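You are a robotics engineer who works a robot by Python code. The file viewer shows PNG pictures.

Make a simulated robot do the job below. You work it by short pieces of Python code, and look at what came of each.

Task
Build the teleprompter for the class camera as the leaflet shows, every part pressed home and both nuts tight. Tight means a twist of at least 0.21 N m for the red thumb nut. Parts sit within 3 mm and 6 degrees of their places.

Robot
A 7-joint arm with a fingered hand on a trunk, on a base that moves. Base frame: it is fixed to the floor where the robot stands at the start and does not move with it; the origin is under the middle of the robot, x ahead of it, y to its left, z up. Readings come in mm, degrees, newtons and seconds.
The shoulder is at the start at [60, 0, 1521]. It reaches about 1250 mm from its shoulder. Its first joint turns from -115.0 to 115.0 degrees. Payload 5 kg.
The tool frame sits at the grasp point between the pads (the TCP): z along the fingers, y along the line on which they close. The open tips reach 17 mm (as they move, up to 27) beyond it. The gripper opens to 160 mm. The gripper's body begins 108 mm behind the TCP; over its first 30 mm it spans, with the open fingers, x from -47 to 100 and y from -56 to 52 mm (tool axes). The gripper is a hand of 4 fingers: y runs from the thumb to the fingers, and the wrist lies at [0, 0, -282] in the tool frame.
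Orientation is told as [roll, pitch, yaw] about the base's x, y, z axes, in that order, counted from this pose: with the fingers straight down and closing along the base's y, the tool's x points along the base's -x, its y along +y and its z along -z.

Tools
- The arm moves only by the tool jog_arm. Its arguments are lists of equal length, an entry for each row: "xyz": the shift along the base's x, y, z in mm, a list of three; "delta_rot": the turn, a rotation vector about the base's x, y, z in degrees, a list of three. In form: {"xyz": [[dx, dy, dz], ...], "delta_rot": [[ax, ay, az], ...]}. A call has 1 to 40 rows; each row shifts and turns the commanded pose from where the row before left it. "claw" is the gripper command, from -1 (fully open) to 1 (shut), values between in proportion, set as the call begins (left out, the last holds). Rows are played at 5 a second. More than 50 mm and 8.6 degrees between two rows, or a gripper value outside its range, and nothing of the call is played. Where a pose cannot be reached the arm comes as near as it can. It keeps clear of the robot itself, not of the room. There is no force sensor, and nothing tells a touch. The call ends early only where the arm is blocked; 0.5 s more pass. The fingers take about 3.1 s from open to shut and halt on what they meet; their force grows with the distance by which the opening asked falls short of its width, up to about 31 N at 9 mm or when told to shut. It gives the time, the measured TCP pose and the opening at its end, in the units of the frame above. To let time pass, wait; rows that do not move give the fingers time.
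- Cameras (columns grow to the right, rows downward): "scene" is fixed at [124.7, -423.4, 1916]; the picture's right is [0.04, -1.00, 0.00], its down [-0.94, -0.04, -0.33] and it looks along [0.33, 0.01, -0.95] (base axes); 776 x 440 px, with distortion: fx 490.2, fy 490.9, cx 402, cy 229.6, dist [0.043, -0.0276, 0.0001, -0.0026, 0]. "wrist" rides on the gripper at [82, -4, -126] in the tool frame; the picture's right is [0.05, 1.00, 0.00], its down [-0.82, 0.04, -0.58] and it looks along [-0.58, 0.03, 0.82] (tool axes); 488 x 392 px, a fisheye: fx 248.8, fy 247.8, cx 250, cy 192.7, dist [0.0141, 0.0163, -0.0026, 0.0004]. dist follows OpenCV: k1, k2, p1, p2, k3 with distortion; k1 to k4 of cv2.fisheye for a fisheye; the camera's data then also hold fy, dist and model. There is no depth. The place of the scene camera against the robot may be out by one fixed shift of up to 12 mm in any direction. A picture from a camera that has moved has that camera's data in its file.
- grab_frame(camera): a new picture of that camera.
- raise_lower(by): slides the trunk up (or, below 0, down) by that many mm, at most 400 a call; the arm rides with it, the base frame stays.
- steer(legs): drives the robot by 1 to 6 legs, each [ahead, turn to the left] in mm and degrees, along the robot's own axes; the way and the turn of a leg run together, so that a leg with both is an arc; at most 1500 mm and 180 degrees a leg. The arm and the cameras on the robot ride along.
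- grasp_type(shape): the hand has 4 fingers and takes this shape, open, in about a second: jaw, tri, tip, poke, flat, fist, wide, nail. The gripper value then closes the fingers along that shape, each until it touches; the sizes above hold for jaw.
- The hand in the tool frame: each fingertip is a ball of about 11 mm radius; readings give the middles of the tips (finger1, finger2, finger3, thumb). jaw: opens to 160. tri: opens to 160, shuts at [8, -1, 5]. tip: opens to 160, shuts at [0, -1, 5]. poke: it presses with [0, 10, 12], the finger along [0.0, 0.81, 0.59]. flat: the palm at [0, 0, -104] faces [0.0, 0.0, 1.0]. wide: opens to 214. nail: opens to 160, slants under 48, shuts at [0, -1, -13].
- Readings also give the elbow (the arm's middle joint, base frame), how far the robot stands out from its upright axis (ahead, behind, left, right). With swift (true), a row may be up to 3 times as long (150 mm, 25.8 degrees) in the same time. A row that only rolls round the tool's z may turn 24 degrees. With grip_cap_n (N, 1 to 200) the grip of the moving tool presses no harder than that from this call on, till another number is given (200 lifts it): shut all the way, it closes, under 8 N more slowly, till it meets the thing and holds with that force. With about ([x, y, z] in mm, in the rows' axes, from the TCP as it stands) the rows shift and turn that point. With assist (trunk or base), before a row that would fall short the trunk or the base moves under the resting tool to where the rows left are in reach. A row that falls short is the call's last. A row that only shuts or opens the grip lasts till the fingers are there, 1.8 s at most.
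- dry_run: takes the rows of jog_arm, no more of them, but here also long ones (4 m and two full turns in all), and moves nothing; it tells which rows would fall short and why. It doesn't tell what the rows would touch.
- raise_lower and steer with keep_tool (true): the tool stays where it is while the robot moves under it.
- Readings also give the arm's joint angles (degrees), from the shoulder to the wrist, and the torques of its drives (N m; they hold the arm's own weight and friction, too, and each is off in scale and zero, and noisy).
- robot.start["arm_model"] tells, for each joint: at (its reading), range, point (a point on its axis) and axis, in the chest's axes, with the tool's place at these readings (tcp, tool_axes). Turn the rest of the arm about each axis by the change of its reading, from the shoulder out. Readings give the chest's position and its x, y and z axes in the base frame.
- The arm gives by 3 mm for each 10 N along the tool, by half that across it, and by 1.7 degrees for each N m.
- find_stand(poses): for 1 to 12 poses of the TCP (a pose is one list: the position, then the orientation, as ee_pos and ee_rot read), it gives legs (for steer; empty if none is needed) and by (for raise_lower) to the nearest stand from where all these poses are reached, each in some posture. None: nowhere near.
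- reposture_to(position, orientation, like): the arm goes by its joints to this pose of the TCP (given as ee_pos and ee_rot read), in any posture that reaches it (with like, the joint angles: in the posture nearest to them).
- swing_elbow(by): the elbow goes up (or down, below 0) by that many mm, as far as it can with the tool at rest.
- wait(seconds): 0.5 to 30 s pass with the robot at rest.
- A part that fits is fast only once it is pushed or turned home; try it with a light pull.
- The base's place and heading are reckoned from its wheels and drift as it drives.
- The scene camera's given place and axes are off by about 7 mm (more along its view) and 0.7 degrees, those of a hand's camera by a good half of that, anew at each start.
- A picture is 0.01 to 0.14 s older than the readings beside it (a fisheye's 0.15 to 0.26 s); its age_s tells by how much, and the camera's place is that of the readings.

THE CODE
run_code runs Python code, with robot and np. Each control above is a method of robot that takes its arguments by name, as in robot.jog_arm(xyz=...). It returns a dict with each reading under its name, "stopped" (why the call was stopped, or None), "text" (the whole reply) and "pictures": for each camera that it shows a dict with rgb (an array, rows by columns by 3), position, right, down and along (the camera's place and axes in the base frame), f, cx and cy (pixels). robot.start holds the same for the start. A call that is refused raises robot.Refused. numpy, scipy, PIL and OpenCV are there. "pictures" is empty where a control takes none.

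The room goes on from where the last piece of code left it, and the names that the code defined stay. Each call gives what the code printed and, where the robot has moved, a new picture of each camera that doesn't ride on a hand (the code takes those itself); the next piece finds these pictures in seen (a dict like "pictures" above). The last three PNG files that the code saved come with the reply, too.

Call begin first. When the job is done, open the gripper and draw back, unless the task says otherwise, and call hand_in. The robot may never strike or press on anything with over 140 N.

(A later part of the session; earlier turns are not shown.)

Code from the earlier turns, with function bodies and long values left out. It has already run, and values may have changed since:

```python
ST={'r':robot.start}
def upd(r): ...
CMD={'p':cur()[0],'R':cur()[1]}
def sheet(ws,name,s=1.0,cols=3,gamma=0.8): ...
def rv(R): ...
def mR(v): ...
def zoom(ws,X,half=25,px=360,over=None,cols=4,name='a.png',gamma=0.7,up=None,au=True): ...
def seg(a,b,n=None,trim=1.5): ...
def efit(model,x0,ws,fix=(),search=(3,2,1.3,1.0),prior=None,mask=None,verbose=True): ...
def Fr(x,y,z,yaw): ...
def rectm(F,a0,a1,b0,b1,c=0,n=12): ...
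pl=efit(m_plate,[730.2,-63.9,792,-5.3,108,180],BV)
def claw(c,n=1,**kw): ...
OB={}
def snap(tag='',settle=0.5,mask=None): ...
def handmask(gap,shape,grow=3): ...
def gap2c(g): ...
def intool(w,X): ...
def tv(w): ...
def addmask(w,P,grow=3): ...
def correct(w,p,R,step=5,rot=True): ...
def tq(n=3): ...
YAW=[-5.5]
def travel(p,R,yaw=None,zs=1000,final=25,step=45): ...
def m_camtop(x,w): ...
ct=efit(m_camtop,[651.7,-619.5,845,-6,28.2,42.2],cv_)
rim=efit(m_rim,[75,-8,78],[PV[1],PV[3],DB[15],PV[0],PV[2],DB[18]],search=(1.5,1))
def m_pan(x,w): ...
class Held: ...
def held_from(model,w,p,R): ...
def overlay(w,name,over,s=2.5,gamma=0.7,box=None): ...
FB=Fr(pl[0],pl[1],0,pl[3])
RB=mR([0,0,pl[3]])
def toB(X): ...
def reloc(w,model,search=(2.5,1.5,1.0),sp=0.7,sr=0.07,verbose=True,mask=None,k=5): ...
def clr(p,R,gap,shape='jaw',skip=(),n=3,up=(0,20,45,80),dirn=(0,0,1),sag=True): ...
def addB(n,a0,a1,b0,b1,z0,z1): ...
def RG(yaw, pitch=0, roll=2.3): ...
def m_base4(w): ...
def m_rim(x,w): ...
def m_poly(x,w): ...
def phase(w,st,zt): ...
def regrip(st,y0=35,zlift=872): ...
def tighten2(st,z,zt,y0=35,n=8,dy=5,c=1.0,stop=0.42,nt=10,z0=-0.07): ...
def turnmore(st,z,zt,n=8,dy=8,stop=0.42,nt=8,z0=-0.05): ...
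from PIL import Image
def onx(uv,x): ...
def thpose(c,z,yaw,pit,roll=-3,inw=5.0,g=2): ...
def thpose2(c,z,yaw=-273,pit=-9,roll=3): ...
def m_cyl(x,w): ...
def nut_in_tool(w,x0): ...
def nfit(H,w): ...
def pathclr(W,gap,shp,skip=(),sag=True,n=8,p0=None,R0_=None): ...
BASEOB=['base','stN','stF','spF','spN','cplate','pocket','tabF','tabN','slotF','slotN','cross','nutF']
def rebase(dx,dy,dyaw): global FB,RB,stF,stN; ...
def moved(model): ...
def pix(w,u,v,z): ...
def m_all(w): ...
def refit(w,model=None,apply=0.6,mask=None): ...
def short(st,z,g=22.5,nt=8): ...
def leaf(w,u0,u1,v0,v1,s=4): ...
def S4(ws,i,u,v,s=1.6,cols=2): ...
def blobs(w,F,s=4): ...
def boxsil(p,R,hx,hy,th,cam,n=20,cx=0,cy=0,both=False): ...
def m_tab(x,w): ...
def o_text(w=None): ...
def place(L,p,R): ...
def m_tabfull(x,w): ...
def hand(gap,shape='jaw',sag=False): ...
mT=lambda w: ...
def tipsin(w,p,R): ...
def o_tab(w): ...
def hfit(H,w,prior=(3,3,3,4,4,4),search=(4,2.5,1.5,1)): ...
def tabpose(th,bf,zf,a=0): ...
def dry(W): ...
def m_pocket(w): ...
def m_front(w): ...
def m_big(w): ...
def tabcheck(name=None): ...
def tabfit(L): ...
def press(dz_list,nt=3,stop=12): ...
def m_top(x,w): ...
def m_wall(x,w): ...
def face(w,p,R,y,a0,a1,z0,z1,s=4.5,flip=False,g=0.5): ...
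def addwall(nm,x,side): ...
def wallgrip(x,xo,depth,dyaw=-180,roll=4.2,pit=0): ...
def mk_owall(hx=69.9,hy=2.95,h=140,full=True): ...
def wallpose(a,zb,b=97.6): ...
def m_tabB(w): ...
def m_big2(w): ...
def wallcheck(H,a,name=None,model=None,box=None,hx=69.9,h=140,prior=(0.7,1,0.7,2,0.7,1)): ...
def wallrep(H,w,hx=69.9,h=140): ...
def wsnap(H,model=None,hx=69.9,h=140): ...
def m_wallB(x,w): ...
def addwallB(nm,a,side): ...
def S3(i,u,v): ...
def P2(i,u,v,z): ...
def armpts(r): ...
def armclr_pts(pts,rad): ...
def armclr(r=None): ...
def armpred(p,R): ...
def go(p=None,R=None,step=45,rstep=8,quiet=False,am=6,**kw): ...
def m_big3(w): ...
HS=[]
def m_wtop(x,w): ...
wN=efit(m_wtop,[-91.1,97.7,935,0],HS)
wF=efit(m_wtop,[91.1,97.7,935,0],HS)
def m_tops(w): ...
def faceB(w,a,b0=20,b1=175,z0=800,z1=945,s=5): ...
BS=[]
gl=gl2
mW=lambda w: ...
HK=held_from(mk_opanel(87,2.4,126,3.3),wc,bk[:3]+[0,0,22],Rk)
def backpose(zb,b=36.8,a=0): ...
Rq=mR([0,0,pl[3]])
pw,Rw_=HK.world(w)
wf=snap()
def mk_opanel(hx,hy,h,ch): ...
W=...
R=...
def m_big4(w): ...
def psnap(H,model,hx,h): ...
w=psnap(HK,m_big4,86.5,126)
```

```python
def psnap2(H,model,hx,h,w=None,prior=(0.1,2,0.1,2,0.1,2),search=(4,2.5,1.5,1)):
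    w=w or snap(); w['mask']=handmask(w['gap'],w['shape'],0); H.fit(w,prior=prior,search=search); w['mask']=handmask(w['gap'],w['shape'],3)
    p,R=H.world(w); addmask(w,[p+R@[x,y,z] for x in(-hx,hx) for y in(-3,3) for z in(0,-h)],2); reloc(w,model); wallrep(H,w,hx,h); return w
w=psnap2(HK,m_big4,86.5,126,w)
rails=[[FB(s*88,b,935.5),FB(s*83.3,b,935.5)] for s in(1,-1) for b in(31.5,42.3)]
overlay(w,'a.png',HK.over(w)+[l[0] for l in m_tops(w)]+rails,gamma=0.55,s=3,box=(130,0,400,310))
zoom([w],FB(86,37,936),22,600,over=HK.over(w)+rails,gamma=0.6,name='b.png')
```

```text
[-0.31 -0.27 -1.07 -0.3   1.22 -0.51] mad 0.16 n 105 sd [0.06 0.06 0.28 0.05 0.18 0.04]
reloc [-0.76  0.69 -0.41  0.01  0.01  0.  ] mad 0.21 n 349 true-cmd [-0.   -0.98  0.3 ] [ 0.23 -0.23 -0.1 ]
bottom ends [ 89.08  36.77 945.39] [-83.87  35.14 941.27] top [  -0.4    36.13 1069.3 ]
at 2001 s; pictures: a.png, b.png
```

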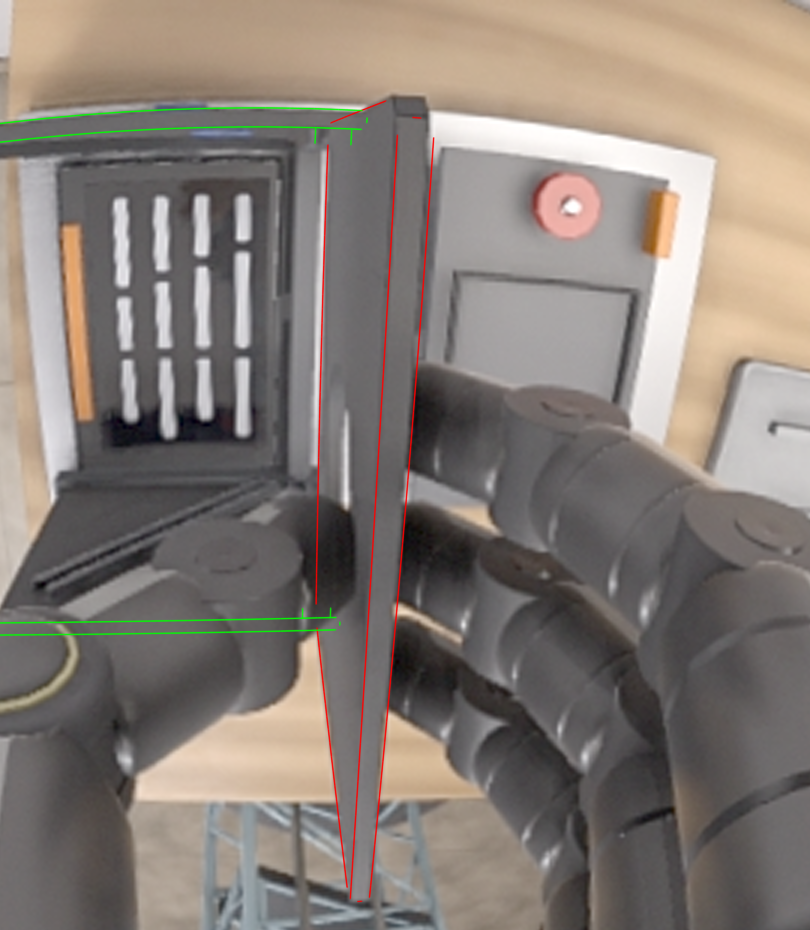

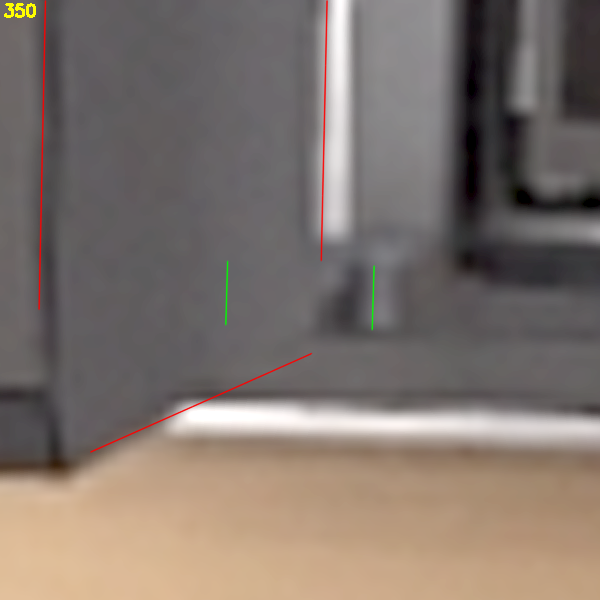

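```python
def hfix(H,w,fix=(0,2,4),search=(4,2.5,1.5,1),grow=0):
    mk=w['mask']; w['mask']=handmask(w['gap'],w['shape'],grow)
    x=efit(lambda x,w_:H.curves(H.p+H.R@x[:3],H.R@mR(x[3:]),w_),np.zeros(6),[tv(w)],fix=fix,search=search)
    H.p=H.p+H.R@x[:3]; H.R=H.R@mR(x[3:]); w['mask']=mk
HK.p=np.array([0.43,3.67,-20.18]); HK.R=mR([0.21,0.13,0.16])@HK.R0
def psnap2(H,model,hx,h,w=None):
    w=w or snap(); hfix(H,w); w['mask']=handmask(w['gap'],w['shape'],3)
    p,R=H.world(w); addmask(w,[p+R@[x,y,z] for x in(-hx,hx) for y in(-3,3) for z in(0,-h)],2); reloc(w,model); wallrep(H,w,hx,h); return w
w=psnap2(HK,m_big4,86.5,126,w)
correct(w,*HK.toolpose(*backpose(938.5)),step=2); w=psnap2(HK,m_big4,86.5,126)
zoom([w],FB(86,37,936),22,600,over=HK.over(w)+rails,gamma=0.6,name='b.png')
```

```text
[ 0.    0.53  0.   -0.47  0.    0.74] mad 0.25 n 102 sd [0.05 0.05 0.04]
reloc [-0.75  0.71 -0.45  0.01  0.01  0.  ] mad 0.21 n 365 true-cmd [ 0.01 -0.95  0.26] [ 0.23 -0.23 -0.09]
bottom ends [ 86.97  36.76 942.58] [-86.02  34.81 941.93] top [  -0.01   36.29 1068.25]
[ 0.   -0.    0.    0.01  0.   -0.  ] mad 0.24 n 101 sd [0.05 0.05 0.04]
reloc [-0.22  0.32 -0.11  0.01 -0.    0.01] mad 0.20 n 361 true-cmd [-0.42 -1.33  0.32] [ 0.01 -0.29  0.  ]
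bottom ends [ 86.23  36.15 938.67] [-86.77  35.87 938.45] top [  -0.44   36.47 1064.56]
at 2002 s; pictures: scene, b.png
```

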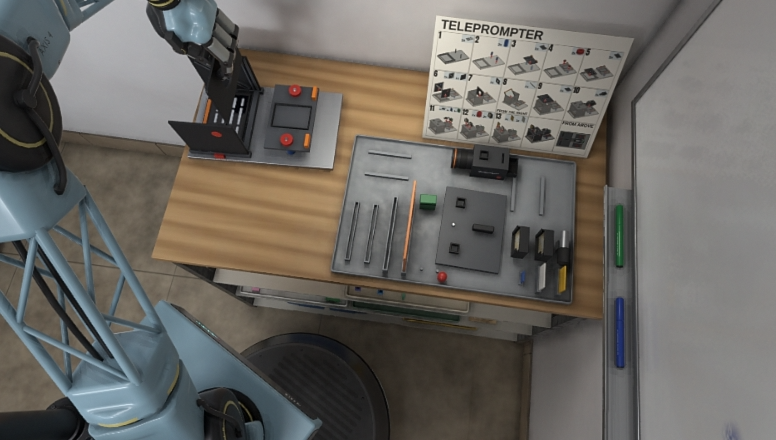

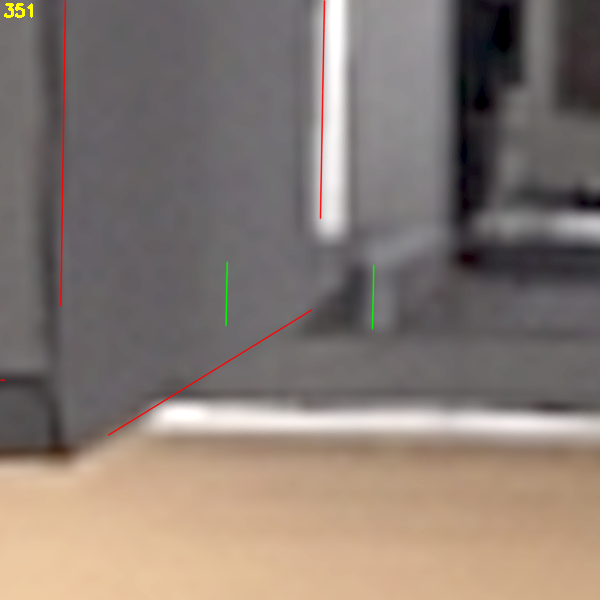

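```python
go(CMD['p']+RB@[0.3,1.0,0],step=1,quiet=True)
press([-2,-2,-2,-3,-3],stop=4,nt=2); w=psnap2(HK,m_big4,86.5,126)
zoom([w],FB(86,37,936),22,600,over=HK.over(w)+rails,gamma=0.6,name='b.png')
```

```text
z 1040.9 lag [-0.7  1.  -0.4] dtq [-0.32  0.58  1.51 -0.48]
z 1039.1 lag [-0.5  1.3 -0.2] dtq [-0.21 -0.08  2.08  0.11]
z 1037.2 lag [ 0.1 -0.2 -0.1] dtq [-0.03  0.27  1.13 -0.23]
z 1035.9 lag [0.  2.1 1.6] dtq [ 0.04  0.47  0.45 -1.13]
z 1033.0 lag [-0.6  1.8  1.7] dtq [-0.33 -0.08  0.7   0.5 ]
[ 0.    0.17  0.   -0.2   0.   -0.29] mad 0.28 n 102 sd [0.06 0.07 0.05]
reloc [-0.28  0.63 -0.18  0.01 -0.    0.02] mad 0.21 n 369 true-cmd [-0.61 -1.3   0.46] [ 0.   -0.28  0.02]
bottom ends [ 86.33  36.48 926.8 ] [-86.67  37.04 926.6 ] top [  -0.32   37.67 1052.7 ]
at 2013 s; pictures: scene, b.png
```

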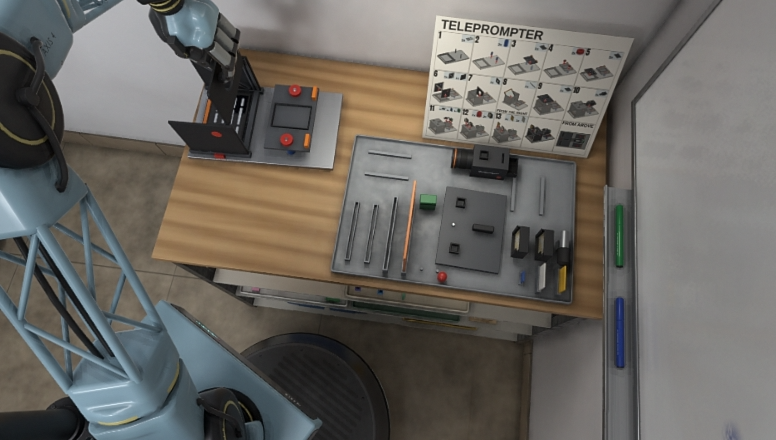

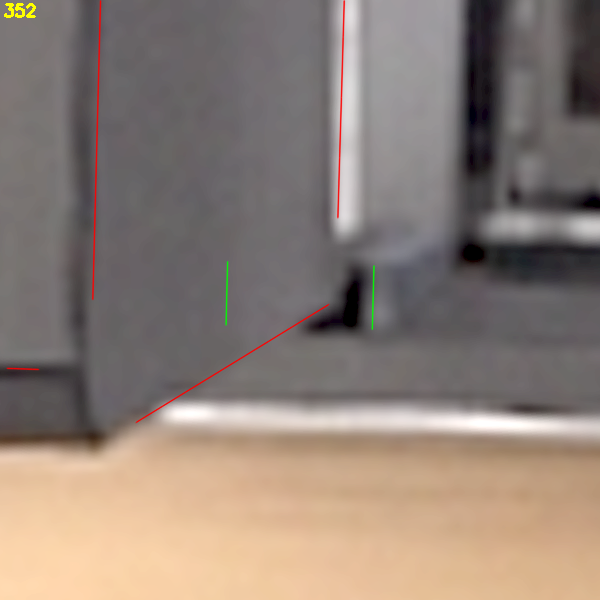

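```python
for zb in(905,875,845,820):
    p,R=HK.toolpose(*backpose(zb,b=36.9)); correct(w,p,R,step=4,rot=False); w=psnap2(HK,m_big4,86.5,126)
    if (w['tp']-w['cmd_p'])[2]>3.5: print('LAG'); break
overlay(w,'a.png',HK.over(w)+[l[0] for l in m_tops(w)],gamma=0.55,s=2)
```

```text
[ 0.   -0.17  0.    0.5   0.    0.13] mad 0.14 n 102 sd [0.06 0.04 0.04]
reloc [-0.35  0.55 -0.11  0.01 -0.02  0.02] mad 0.21 n 370 true-cmd [-0.98 -1.34  0.22] [-0.01 -0.27  0.08]
bottom ends [ 86.23  36.99 904.85] [-86.77  36.97 904.68] top [  -0.39   36.82 1030.77]
[ 0.    0.01  0.   -0.05  0.    0.07] mad 0.22 n 104 sd [0.06 0.05 0.05]
reloc [ 0.12  0.52  0.55  0.01 -0.02  0.02] mad 0.14 n 385 true-cmd [-1.62 -1.27 -0.35] [-0.02 -0.3   0.09]
bottom ends [ 86.02  37.09 874.56] [-86.98  36.83 874.3 ] top [  -0.67   36.92 1000.43]
[ 0.   -0.4   0.    0.54  0.   -0.22] mad 0.23 n 101 sd [0.06 0.04 0.04]
reloc [ 0.47  1.11 -0.1   0.01 -0.03  0.02] mad 0.21 n 362 true-cmd [-0.82 -1.63 -0.21] [ 0.07 -0.31  0.1 ]
bottom ends [ 87.48  37.38 845.27] [-85.52  37.77 845.01] top [  0.78  36.15 971.13]
[ 0.    0.28  0.   -0.51  0.    0.05] mad 0.24 n 100 sd [0.04 0.04 0.03]
reloc [ 0.18  1.16 -0.73  0.01 -0.02  0.02] mad 0.18 n 363 true-cmd [-1.4  -1.65 -0.34] [-0.04 -0.31  0.11]
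bottom ends [ 86.11  36.89 820.  ] [-86.89  37.09 819.71] top [ -0.61  36.93 945.86]
at 2022 s; pictures: scene, a.png
```

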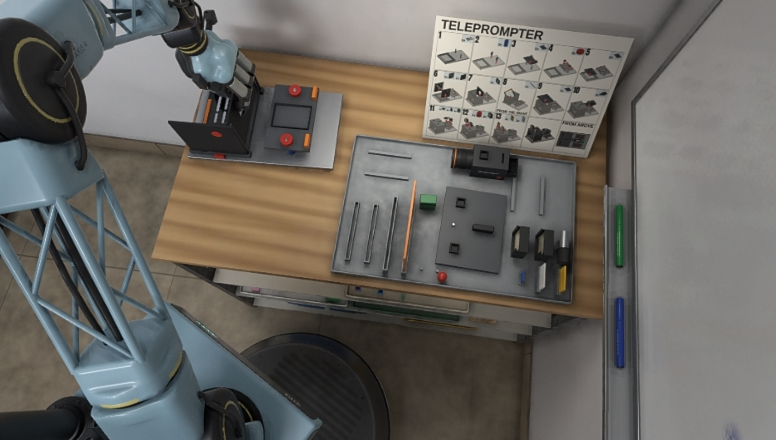

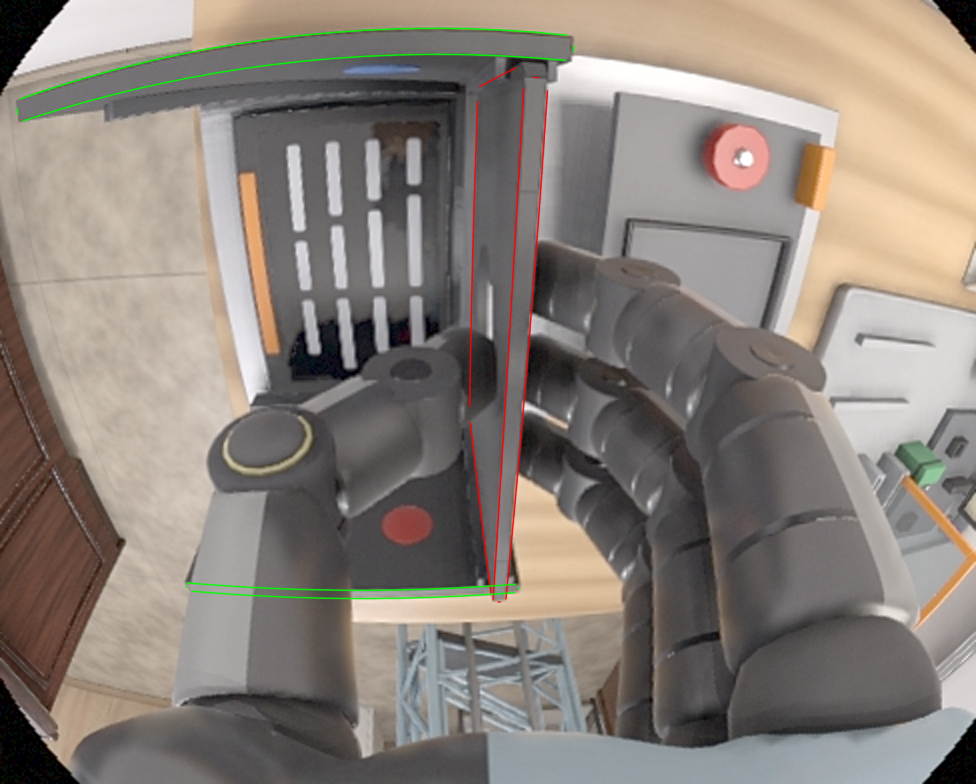

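```python
go(CMD['p']+[0,0,-7],step=2,quiet=True)
press([-2,-2,-2,-2,-2,-2,-2,-2],stop=10); w=psnap2(HK,m_big4,86.5,126)
lag=(w['tp']-w['cmd_p'])[2]; go(CMD['p']+[0,0,lag+0.5],step=2,quiet=True); print('released',ST['r']['ee_pos']); press([1,1,1]); w=psnap2(HK,m_big4,86.5,126)
overlay(w,'a.png',HK.over(w)+[l[0] for l in m_tops(w)],gamma=0.55,s=2)
```

```text
z 917.5 lag [-1.5  0.5  0.8] dtq [-2.05 -0.06  0.38 -0.99]
z 916.2 lag [0.6 1.4 1.5] dtq [-0.07  1.97  0.55  1.27]
z 916.1 lag [0.6 1.8 3.4] dtq [-1.16  5.6   0.55  3.03]
z 915.9 lag [0.6 1.8 5.2] dtq [-1.14  8.6   1.81  5.85]
z 914.7 lag [-0.1  0.7  6. ] dtq [-1.46  9.52  1.38  6.47]
z 914.6 lag [0.6 1.1 7.9] dtq [ 0.31 11.96  0.84  6.67]
[ 0.   -0.89  0.    0.19  0.   -0.07] mad 0.13 n 83 sd [0.05 0.06 0.04]
reloc [-0.38  0.63  0.18 -0.01 -0.01  0.02] mad 0.20 n 364 true-cmd [-0.68 -0.73  7.88] [ 0.03 -0.33  0.1 ]
bottom ends [ 86.79  37.39 809.24] [-86.21  37.84 808.91] top [  0.05  36.99 935.07]
released [755.6, -24.6, 916.7]
z 917.2 lag [ 0.2  0.2 -0.6] dtq [ 0.56  0.14 -0.5  -0.67]
z 918.0 lag [ 0.2  0.1 -0.8] dtq [-0.07 -0.47  0.14 -1.37]
z 917.1 lag [ 0.3  0.7 -2.7] dtq [-0.81  0.54 -0.24  0.37]
[ 0.    0.33  0.   -0.3   0.    0.03] mad 0.23 n 91 sd [0.05 0.07 0.04]
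reloc [ 0.09  0.6   0.14 -0.01 -0.02  0.03] mad 0.22 n 365 true-cmd [-1.46 -0.5  -0.5 ] [0.01 0.   0.1 ]
bottom ends [ 85.38  37.22 811.75] [-87.62  37.6  812.42] top [ -0.63  37.52 938.08]
at 2048 s; pictures: scene, a.png
```

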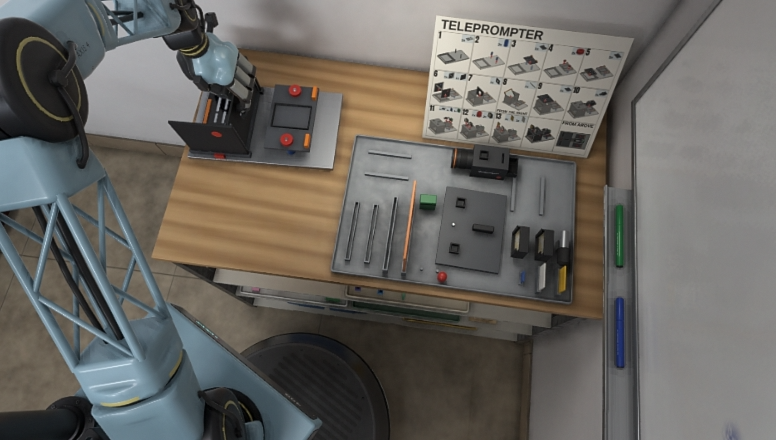

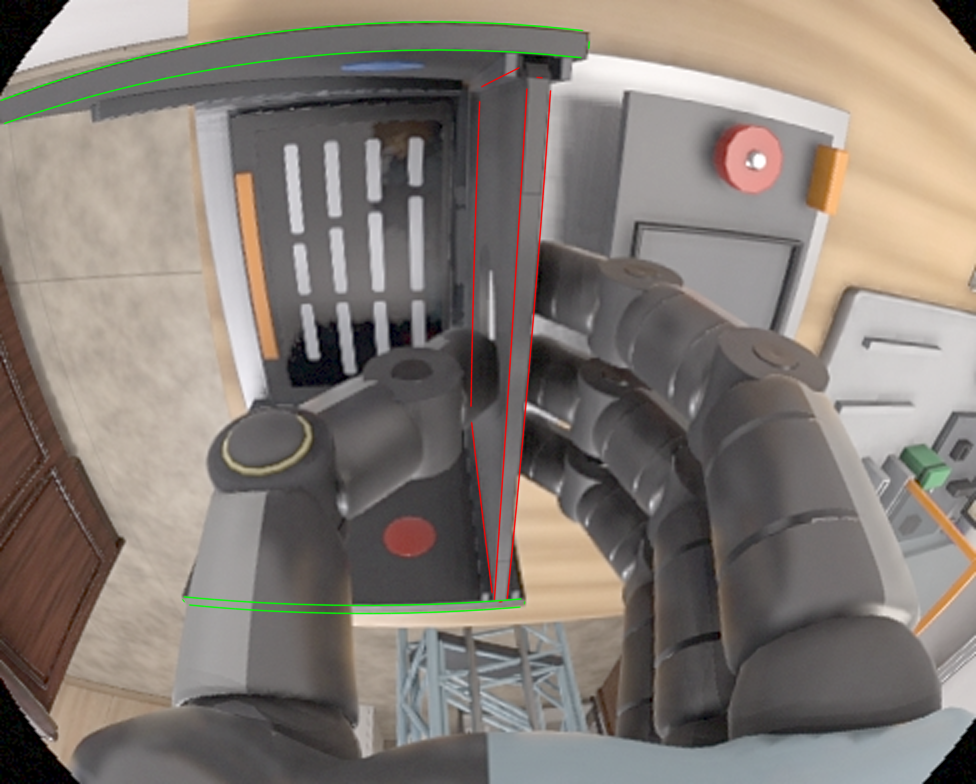

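```python
def hfull(H,w,search=(2,1.3,1)): hfix(H,w,fix=(0,4),search=search)
def m_bktop(x,w): return rectm(Fr(*FB(x[0],x[1],x[2]),pl[3]+x[3]),-83.7,83.7,-2.4,2.4,n=24)[0::2]+rectm(Fr(*FB(x[0],x[1],x[2]),pl[3]+x[3]),-83.7,83.7,-1.4,1.4,n=6)[1::2]
go(CMD['p']+[0,0,-3],step=1.5,quiet=True); w=psnap2(HK,m_big4,86.5,126); wa=w
press([-3,-3,-3,-3],stop=17); w=psnap2(HK,m_big4,86.5,126); wb=w; print(w['tips'])
lag=(w['tp']-w['cmd_p'])[2]; go(CMD['p']+[0,0,lag+0.5],step=2,quiet=True); w=psnap2(HK,m_big4,86.5,126); press([1.5,1.5],nt=5); w=psnap2(HK,m_big4,86.5,126)
zoom([wa,wb,w],FB(86,37,935),16,450,gamma=0.6,name='a.png',cols=3); im=np.array(Image.open('a.png'))
zoom([wa,wb,w],FB(-86,37,935),16,450,gamma=0.6,name='a.png',cols=3); Image.fromarray(np.vstack([im,np.array(Image.open('a.png'))])).save('a.png')
```

```text
[ 0.   -0.01  0.    0.22  0.   -0.13] mad 0.17 n 89 sd [0.05 0.06 0.04]
reloc [-0.07  0.5   0.03 -0.01 -0.02  0.03] mad 0.21 n 362 true-cmd [-1.05 -1.11  0.17] [ 0.02 -0.01  0.08]
bottom ends [ 85.85  36.93 809.43] [-87.15  37.73 810.07] top [ -0.18  36.92 935.75]
z 915.8 lag [-0.2  0.3  2.7] dtq [-0.39  4.17  1.12  3.08]
z 915.6 lag [-0.1  0.4  5.5] dtq [0.13 8.54 1.64 3.46]
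z 914.3 lag [1.5 0.5 7.2] dtq [-0.66 12.47  2.87  6.1 ]
z 913.4 lag [1.8 0.1 9.3] dtq [-0.28 16.66  2.4   8.91]
[ 0.   -0.41  0.   -0.03  0.   -0.07] mad 0.25 n 87 sd [0.05 0.09 0.04]
reloc [-0.04  1.3   0.45 -0.02 -0.02  0.03] mad 0.21 n 358 true-cmd [-0.91 -0.65 10.94] [ 0.04 -0.28  0.11]
bottom ends [ 86.46  36.91 808.6 ] [-86.54  37.83 808.43] top [ -0.17  36.96 934.51]
[[ 29.8  11.7   5.2]
 [ -0.3  10.3   5.6]
 [-29.8  11.    4.8]
 [  0.7 -10.9   3.3]]
[ 0.    0.36  0.   -0.02  0.    0.11] mad 0.17 n 92 sd [0.05 0.08 0.04]
reloc [-0.01  1.45 -0.87  0.01 -0.03  0.01] mad 0.21 n 369 true-cmd [-0.91 -1.41  0.35] [-0.02  0.08  0.19]
bottom ends [ 85.85  36.58 808.93] [-87.14  36.93 809.82] top [  0.    36.59 935.37]
z 916.0 lag [ 0.3  0.2 -1.1] dtq [-1.13 -1.15  0.65 -0.87]
z 915.6 lag [ 0.6  2.1 -3. ] dtq [-0.51 -1.17  1.22 -0.57]
[ 0.   -0.06  0.   -0.01  0.   -0.06] mad 0.20 n 88 sd [0.05 0.07 0.04]
reloc [-0.31 -0.22  0.35  0.01 -0.03  0.02] mad 0.21 n 353 true-cmd [-0.2  -1.   -0.95] [-0.02  0.07  0.13]
bottom ends [ 86.57  36.78 810.64] [-86.43  37.48 811.5 ] top [  0.69  36.98 937.07]
at 2070 s; pictures: scene, a.png
```

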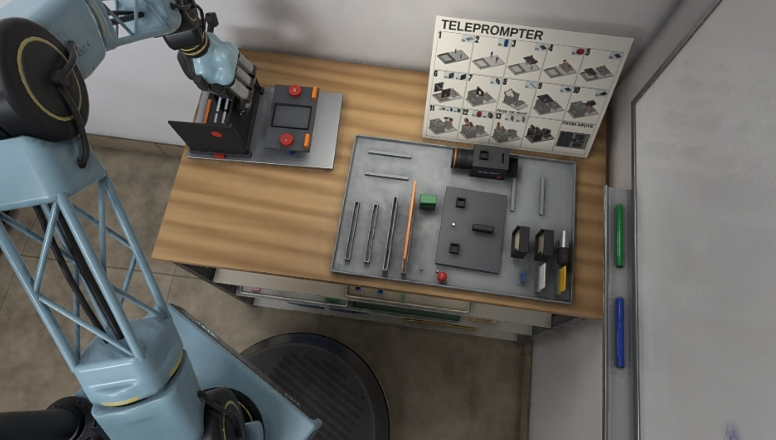

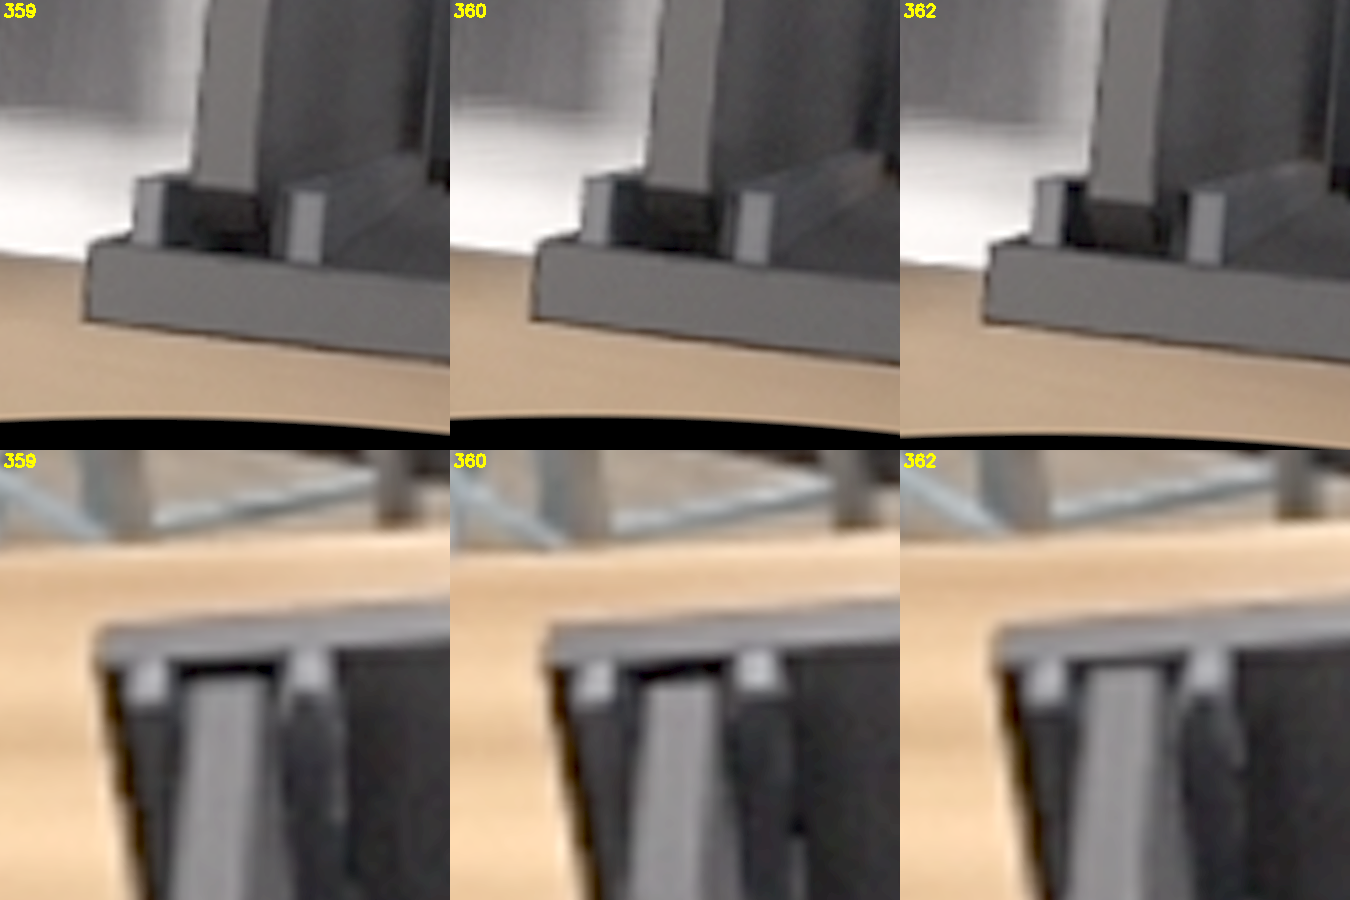

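```python
go(CMD['p']+[0,0,-8],step=1.5,quiet=True); upd(robot.wait(seconds=1)); go(CMD['p']+[0,0,4.5],step=2,quiet=True)
claw(gap2c(22),2); upd(robot.wait(seconds=0.5)); go(CMD['p']+[0,0,55],step=10,quiet=True)
addB('backB',-87,87,34.3,39.4,809,935.5); BASEOB.append('backB')
L=[]
for (a,b,z,yaw) in [(-10,60,975,-183.4),(0,40,975,-93.4)]:
    claw(gap2c(130),1); travel(FB(a,b,z),RG(yaw,0,0),yaw=yaw,zs=970,step=20); w=snap(); reloc(w,m_big4); L.append(w)
kB=efit(m_bktop,[0,36.9,935.3,0],L); print(wN,wF)
sheet(L,'a.png',s=1.6,cols=2,gamma=0.6)
```

```text
t 2083.8 pos [746.3, -3.7, 975.2] rot [0.0, -0.1, 176.8] gap 125.1 stop None q [-47.5, 37.0, -4.9, 92.3, 3.9, 51.0, 99.3] elb [363.4, -45.6, 1515.6]
reloc [ 0.15  0.74  0.43  0.01 -0.02  0.  ] mad 0.17 n 472 true-cmd [-0.34 -1.53  0.55] [0.02 0.06 0.22]
t 2087.9 pos [753.9, -23.6, 973.8] rot [-0.1, -0.1, -93.2] gap 125.1 stop None q [-30.4, 38.5, 17.2, 91.5, -13.6, 52.2, 20.8] elb [378.1, -132.5, 1505.5]
reloc [-0.16 -0.05  0.49 -0.01 -0.01  0.  ] mad 0.13 n 435 true-cmd [-1.86 -2.54 -0.46] [-0.07  0.09  0.  ]
[ -0.75  36.77 936.06  -0.06] mad 0.24 n 116 sd [0.08 0.06 0.14 0.06]
[-90.91  97.6  935.57   0.12] [ 90.8   96.98 935.66   0.41]
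at 2088 s; pictures: scene, a.png
```

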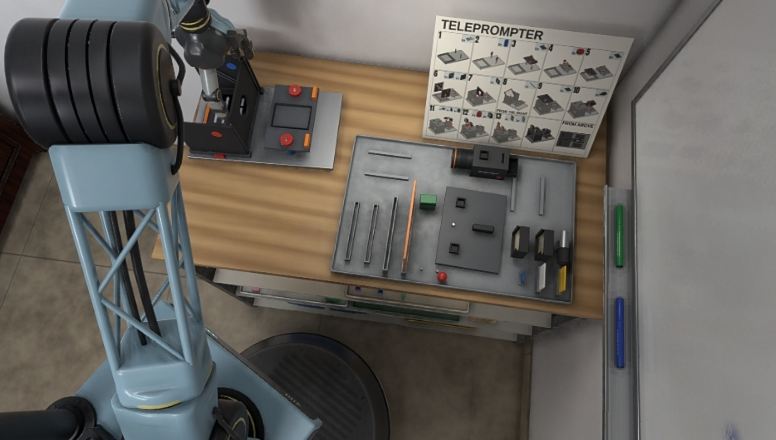

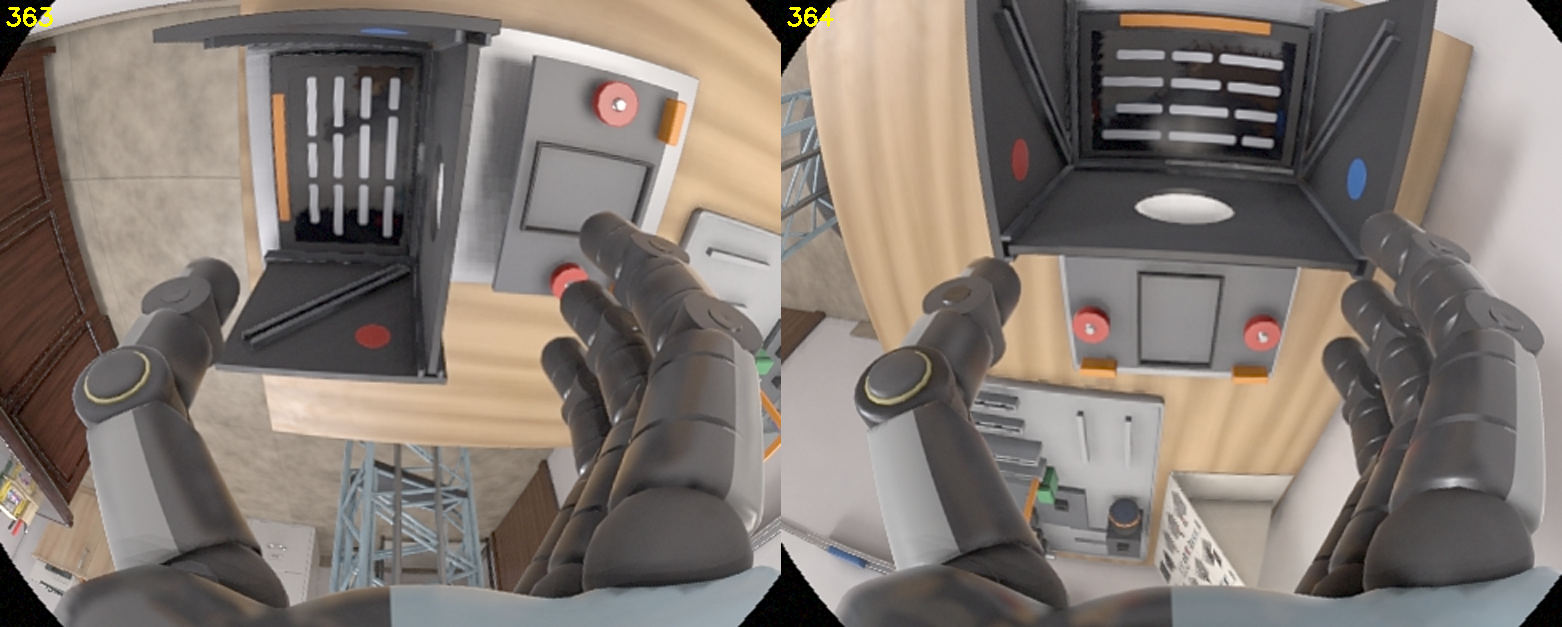

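```python
def glasspose(s,a=0,n=0,c=765.9,rot=(0,0,0),flip=False):
    """s: lower edge along the channel from the mouth (negative = outside); returns top-centre pose"""
    d=RB@np.array([0,-1,-1])/2**.5; nn=RB@np.array([0,-1,1])/2**.5; R=np.c_[RB[:,0],-nn,-d]@mR(rot)
    bot=FB(a,150.1,150.1+c)+d*s+nn*n
    return bot+R@[0,0,150],R
for nm,dy,sag in(('A',-180,8),('B',0,-8)):
  for pit in (0,10):
    Rt_=RG(dy,pit if nm=='A' else -pit,6+sag); Hh=Held(None,Rt_.T@np.array([0,0,12.])+[0,0,5],Rt_.T)
    W=[Hh.toolpose(*glasspose(s)) for s in(-40,0,60,146)]
    A=[(np.array([600,-50,1080.]),RG(-3.4+dy,0,6)),(np.array([620,200,1080.]),RG(-3.4+dy,0,6))]
    print(nm,pit,W[0][0],dry(A+W).splitlines()[0],[armpred(*x) for x in W])
ws=HS+L
def m_chan(x,w):
    c,gw,t,ar,sl_=x; L=[]
    for s in(1,-1):
        if s*(toB(w['position'])[0]-s*88)>-40: continue
        for o in(gw/2,-gw/2,-gw/2-t,gw/2+t): L.append(seg(FB(s*ar,70,70+c-sl_*40+o*2**.5),FB(s*ar,140,140+c+sl_*30+o*2**.5),14))
    return L
ch=efit(m_chan,[765.9,5.8,3,83.3,0],ws,search=(1.5,1,0.8))
zoom([HS[2],L[1],HS[1],L[0]],FB(-85,147,913),22,400,gamma=0.6,name='a.png',cols=4,over=[l[0] for l in m_chan(ch,HS[2])]); im=np.array(Image.open('a.png'))
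zoom([HS[2],L[1],HS[3],HS[1]],FB(85,147,913),22,400,gamma=0.6,name='a.png',cols=4,over=[l[0] for l in m_chan(ch,HS[2])]); Image.fromarray(np.vstack([im,np.array(Image.open('a.png'))])).save('a.png')
```

```text
A 0 [ 768.96  218.94 1044.44] every row is in reach [(199.9, 'backwall'), (198.5, 'backwall'), (196.3, 'backwall'), (193.2, 'backwall')]
A 10 [ 768.12  218.94 1044.39] every row is in reach [(226.7, 'backwall'), (225.3, 'backwall'), (223.1, 'backwall'), (220.1, 'backwall')]
B 0 [ 768.92  218.31 1045.27] every row is in reach [(198.9, 'backwall'), (197.4, 'backwall'), (185.9, 'shelf'), (178.5, 'shelf')]
B 10 [ 768.05  218.31 1045.22] every row is in reach [(226.5, 'backwall'), (216.6, 'shelf'), (204.9, 'shelf'), (196.4, 'shelf')]
[765.51   4.7    4.9   82.74   0.  ] mad 0.16 n 462 sd [0.21 0.1  0.07 0.1  0.  ]
at 2088 s; pictures: scene, a.png
```

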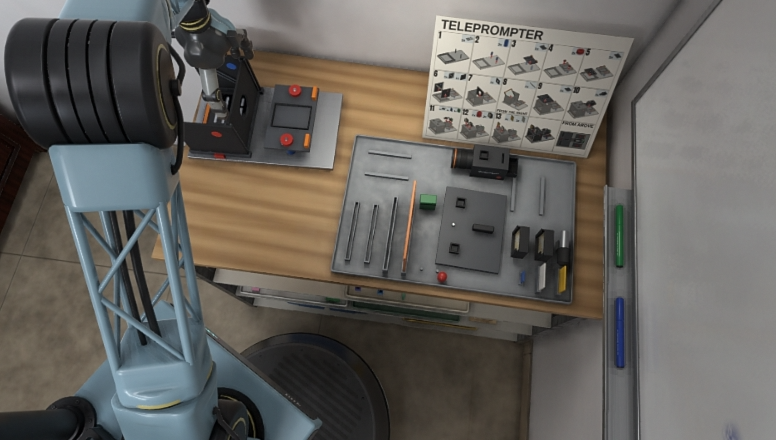

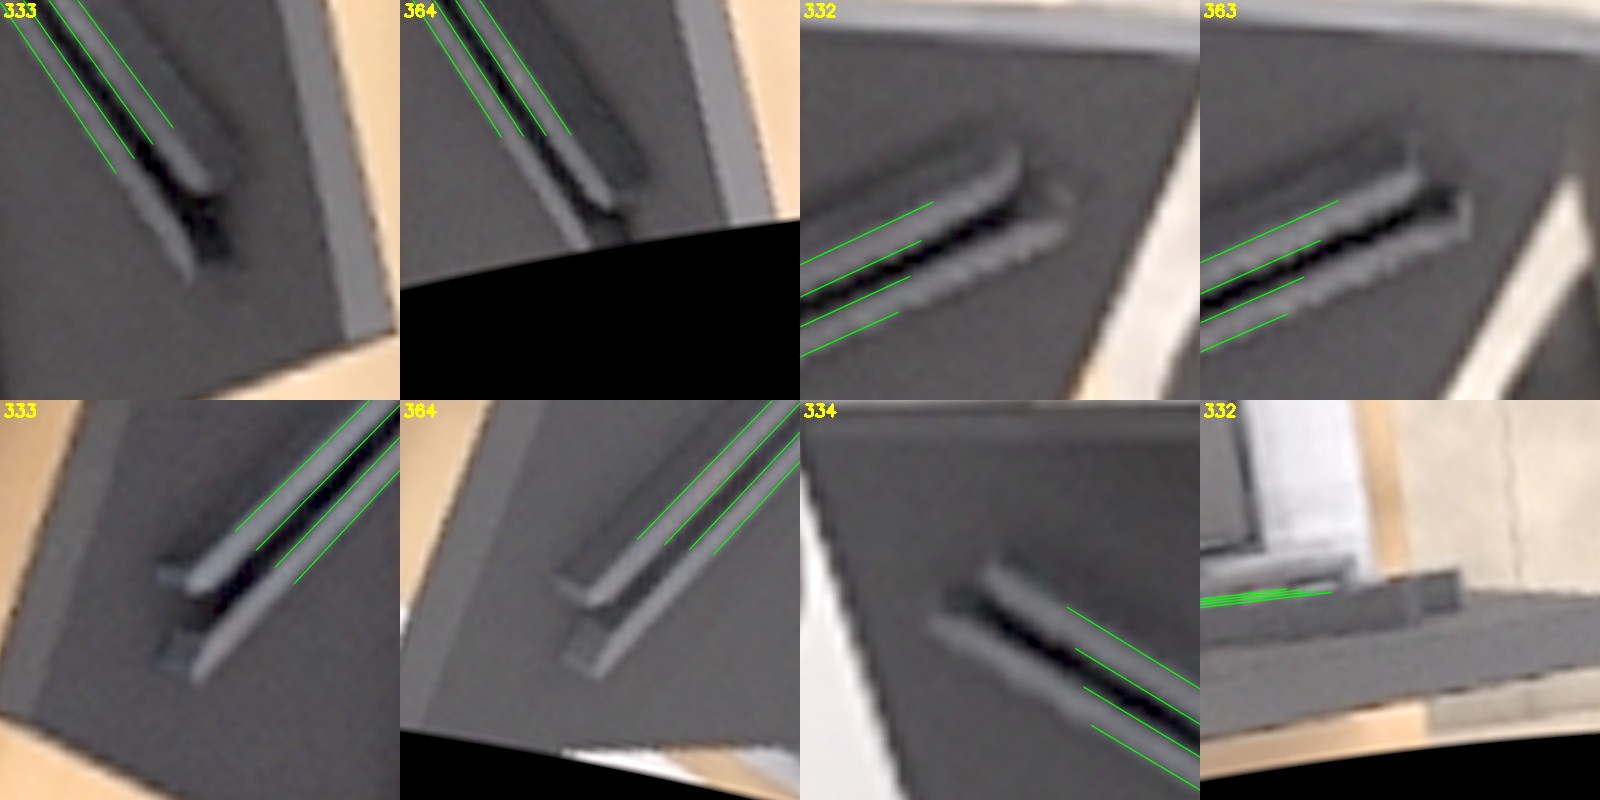

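```python
Rgl=mR([0,0,gl[3]])
Image.fromarray(np.hstack([face(BS[1],gl[:3],Rgl,2.4,-95,95,-100,12,s=4.2,g=1.0),face(BS[3],gl[:3],Rgl,-2.4,-95,95,-100,12,s=4.2,g=1.0)])).save('b.png')
go(FB(-60,0,1000),step=25,quiet=True); claw(gap2c(20),1)
pg,Rg=wallgrip(gl,0,18,dyaw=0,roll=6,pit=-6); print(clr(pg,Rg,20,'jaw',n=3,sag=False,skip=('glass',)))
travel(pg+[0,0,55],Rg,yaw=gl[3],zs=1000,final=12,step=35)
mW=lambda w:m_pan(gl,w)+m_camtop(ct,w)+m_rim(rim,w)
w=snap(); reloc(w,mW,sp=1.2); correct(w,pg+[0,0,33],Rg,step=6); w=snap(); reloc(w,mW,sp=1.2)
print(tipsin(w,gl[:3],Rgl))
overlay(w,'a.png',[l[0] for l in mW(w)],gamma=0.7,s=2)
```

```text
[(82.1, 'ghold'), (87.4, 'khold'), (98.9, 'battery')]
t 2099.0 pos [458.8, -430.4, 976.5] rot [6.1, -6.0, -6.2] gap 20.6 stop None q [40.4, 24.2, 40.3, 123.9, -12.1, 35.9, -112.3] elb [123.0, -334.7, 1584.0]
reloc [-0.08  0.04 -0.2   0.   -0.    0.  ] mad 0.03 n 64 true-cmd [-1.09 -3.1   0.02] [ 0.04 -0.02  0.2 ]
reloc [ 0.41  0.17  0.24  0.   -0.    0.  ] mad 0.12 n 69 true-cmd [-0.52 -2.32  0.4 ] [-0.02 -0.04  0.32]
[[-29.97  21.1   12.98]
 [  0.31  22.73  16.55]
 [ 30.18  20.81  19.49]
 [  0.57 -21.86  14.12]]
at 2101 s; pictures: scene, b.png, a.png
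```

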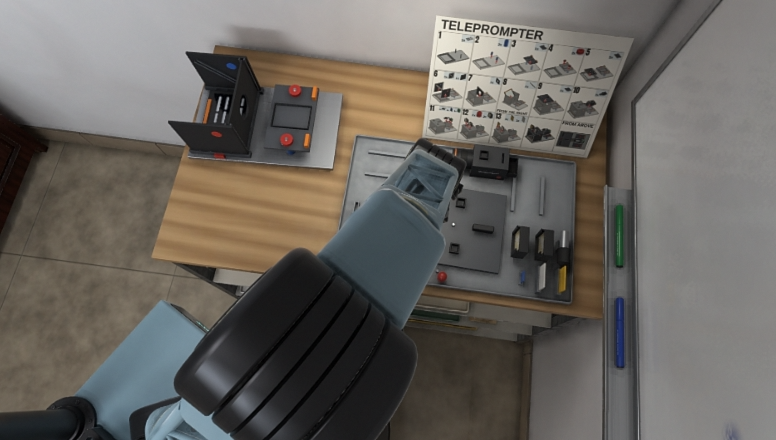

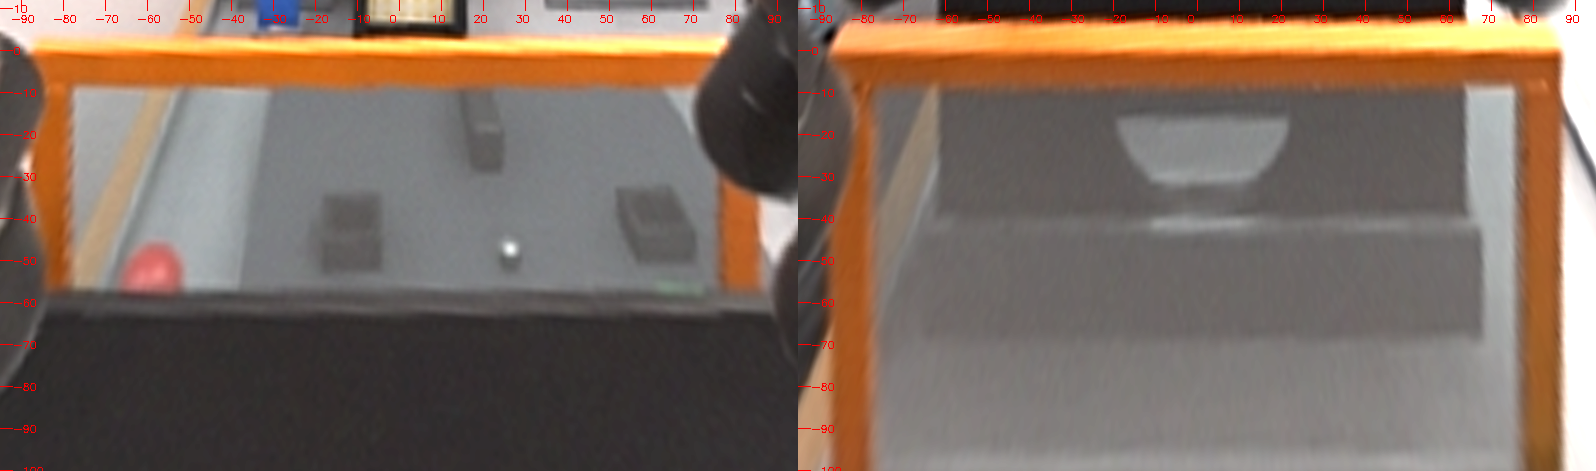

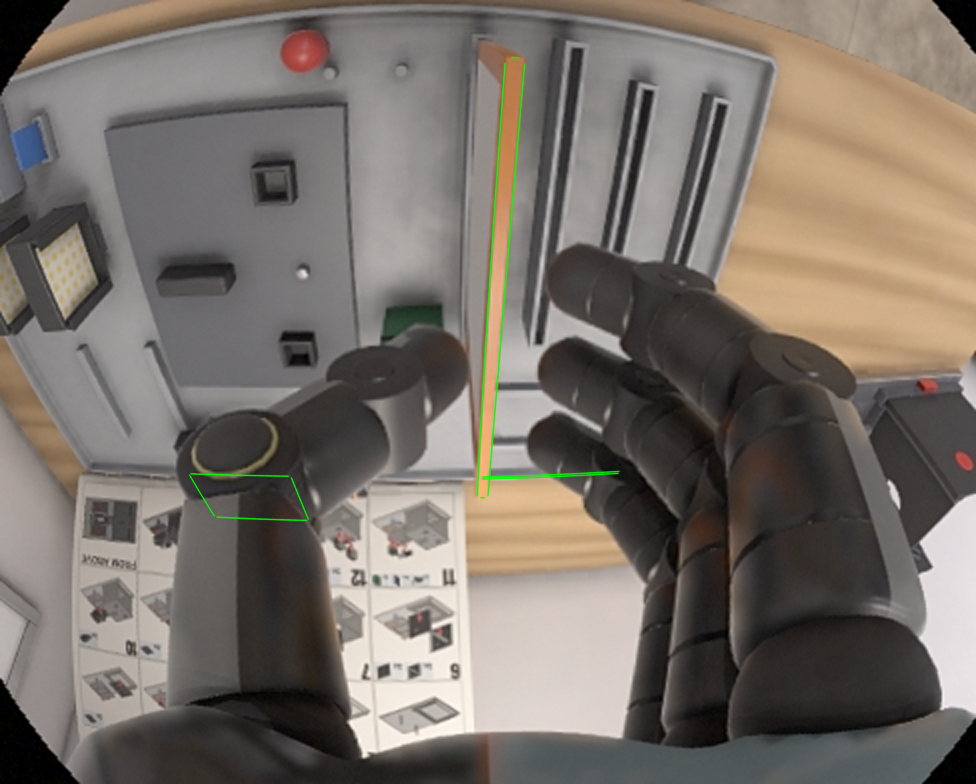

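```python
correct(w,pg,Rg,step=5); w=snap(); reloc(w,mW,sp=1.2); print(tipsin(w,gl[:3],Rgl)); tE=tq(5)
def o_glass(w,hx=87.1,hy=2.4,h=150,full=True):
    F=lambda a,b,z:np.array([a,b,z],float); c=w['position']; s=np.sign(c[1])*hy
    L=[seg(F(-hx+1,-hy,0),F(hx-1,-hy,0),30),seg(F(-hx+1,hy,0),F(hx-1,hy,0),30),seg(F(hx,-hy+1,0),F(hx,hy-1,0),5)]
    L+=[seg(F(-hx,-s,-2),F(-hx,-s,-h+3),16),seg(F(hx,s,-3),F(hx,s,-h+3),20),seg(F(-hx+1,s,-h),F(-hx+9,s,-h),3),seg(F(hx-9,s,-h),F(hx-1,s,-h),3),seg(F(-hx+10,s,-12),F(-hx+10,s,-h+3),16),seg(F(-hx,-hy+1,-h),F(-hx,hy-1,-h),4)]
    return L
HG=held_from(o_glass,w,gl[:3],Rgl); HG.R0=HG.R.copy()
claw(1,2); upd(robot.wait(seconds=0.6)); go(CMD['p']+[0,0,10],step=2.5,quiet=True); print('dtq',tq(5)-tE); go(CMD['p']+[0,0,45],step=5,quiet=True); go(CMD['p']+[0,0,15],step=8,quiet=True)
go([500,-150,CMD['p'][2]],step=20,quiet=True); OB.pop('glass',None)
wf=snap(); hfix(HG,wf,fix=(0,2,4),search=(6,4,2.5,1.5,1)); p,R=HG.world(wf); print('world rot',rv(R@Rgl.T),HG.p,wf['tips'])
overlay(wf,'a.png',HG.over(wf),gamma=0.8,s=3,box=(130,0,400,310))
zoom([wf],p+R@[-87,0,-150],22,600,over=HG.over(wf),gamma=0.9,name='b.png')
```

```text
reloc [ 0.47 -0.48 -0.45  0.    0.   -0.  ] mad 0.13 n 73 true-cmd [-1.05 -1.53 -0.11] [ 0.08 -0.07  0.01]
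[[-30.92  21.23 -20.84]
 [ -0.62  22.63 -17.28]
 [ 29.22  20.48 -14.34]
 [ -0.7  -21.95 -19.82]]
dtq [ 1.6   0.9   0.07 -0.17 -0.    0.11  0.07]
[ 0.    0.22  0.   -0.01  0.   -1.24] mad 0.32 n 68 sd [0.08 0.12 0.06]
world rot [-0.06  0.05 -1.24] [ -2.56   1.14 -13.29] [[ 30.7   9.3   5.4]
 [ -1.    8.9   5.8]
 [-30.    8.6   5.5]
 [  0.4  -9.9   3.6]]
at 2118 s; pictures: scene, a.png, b.png
```

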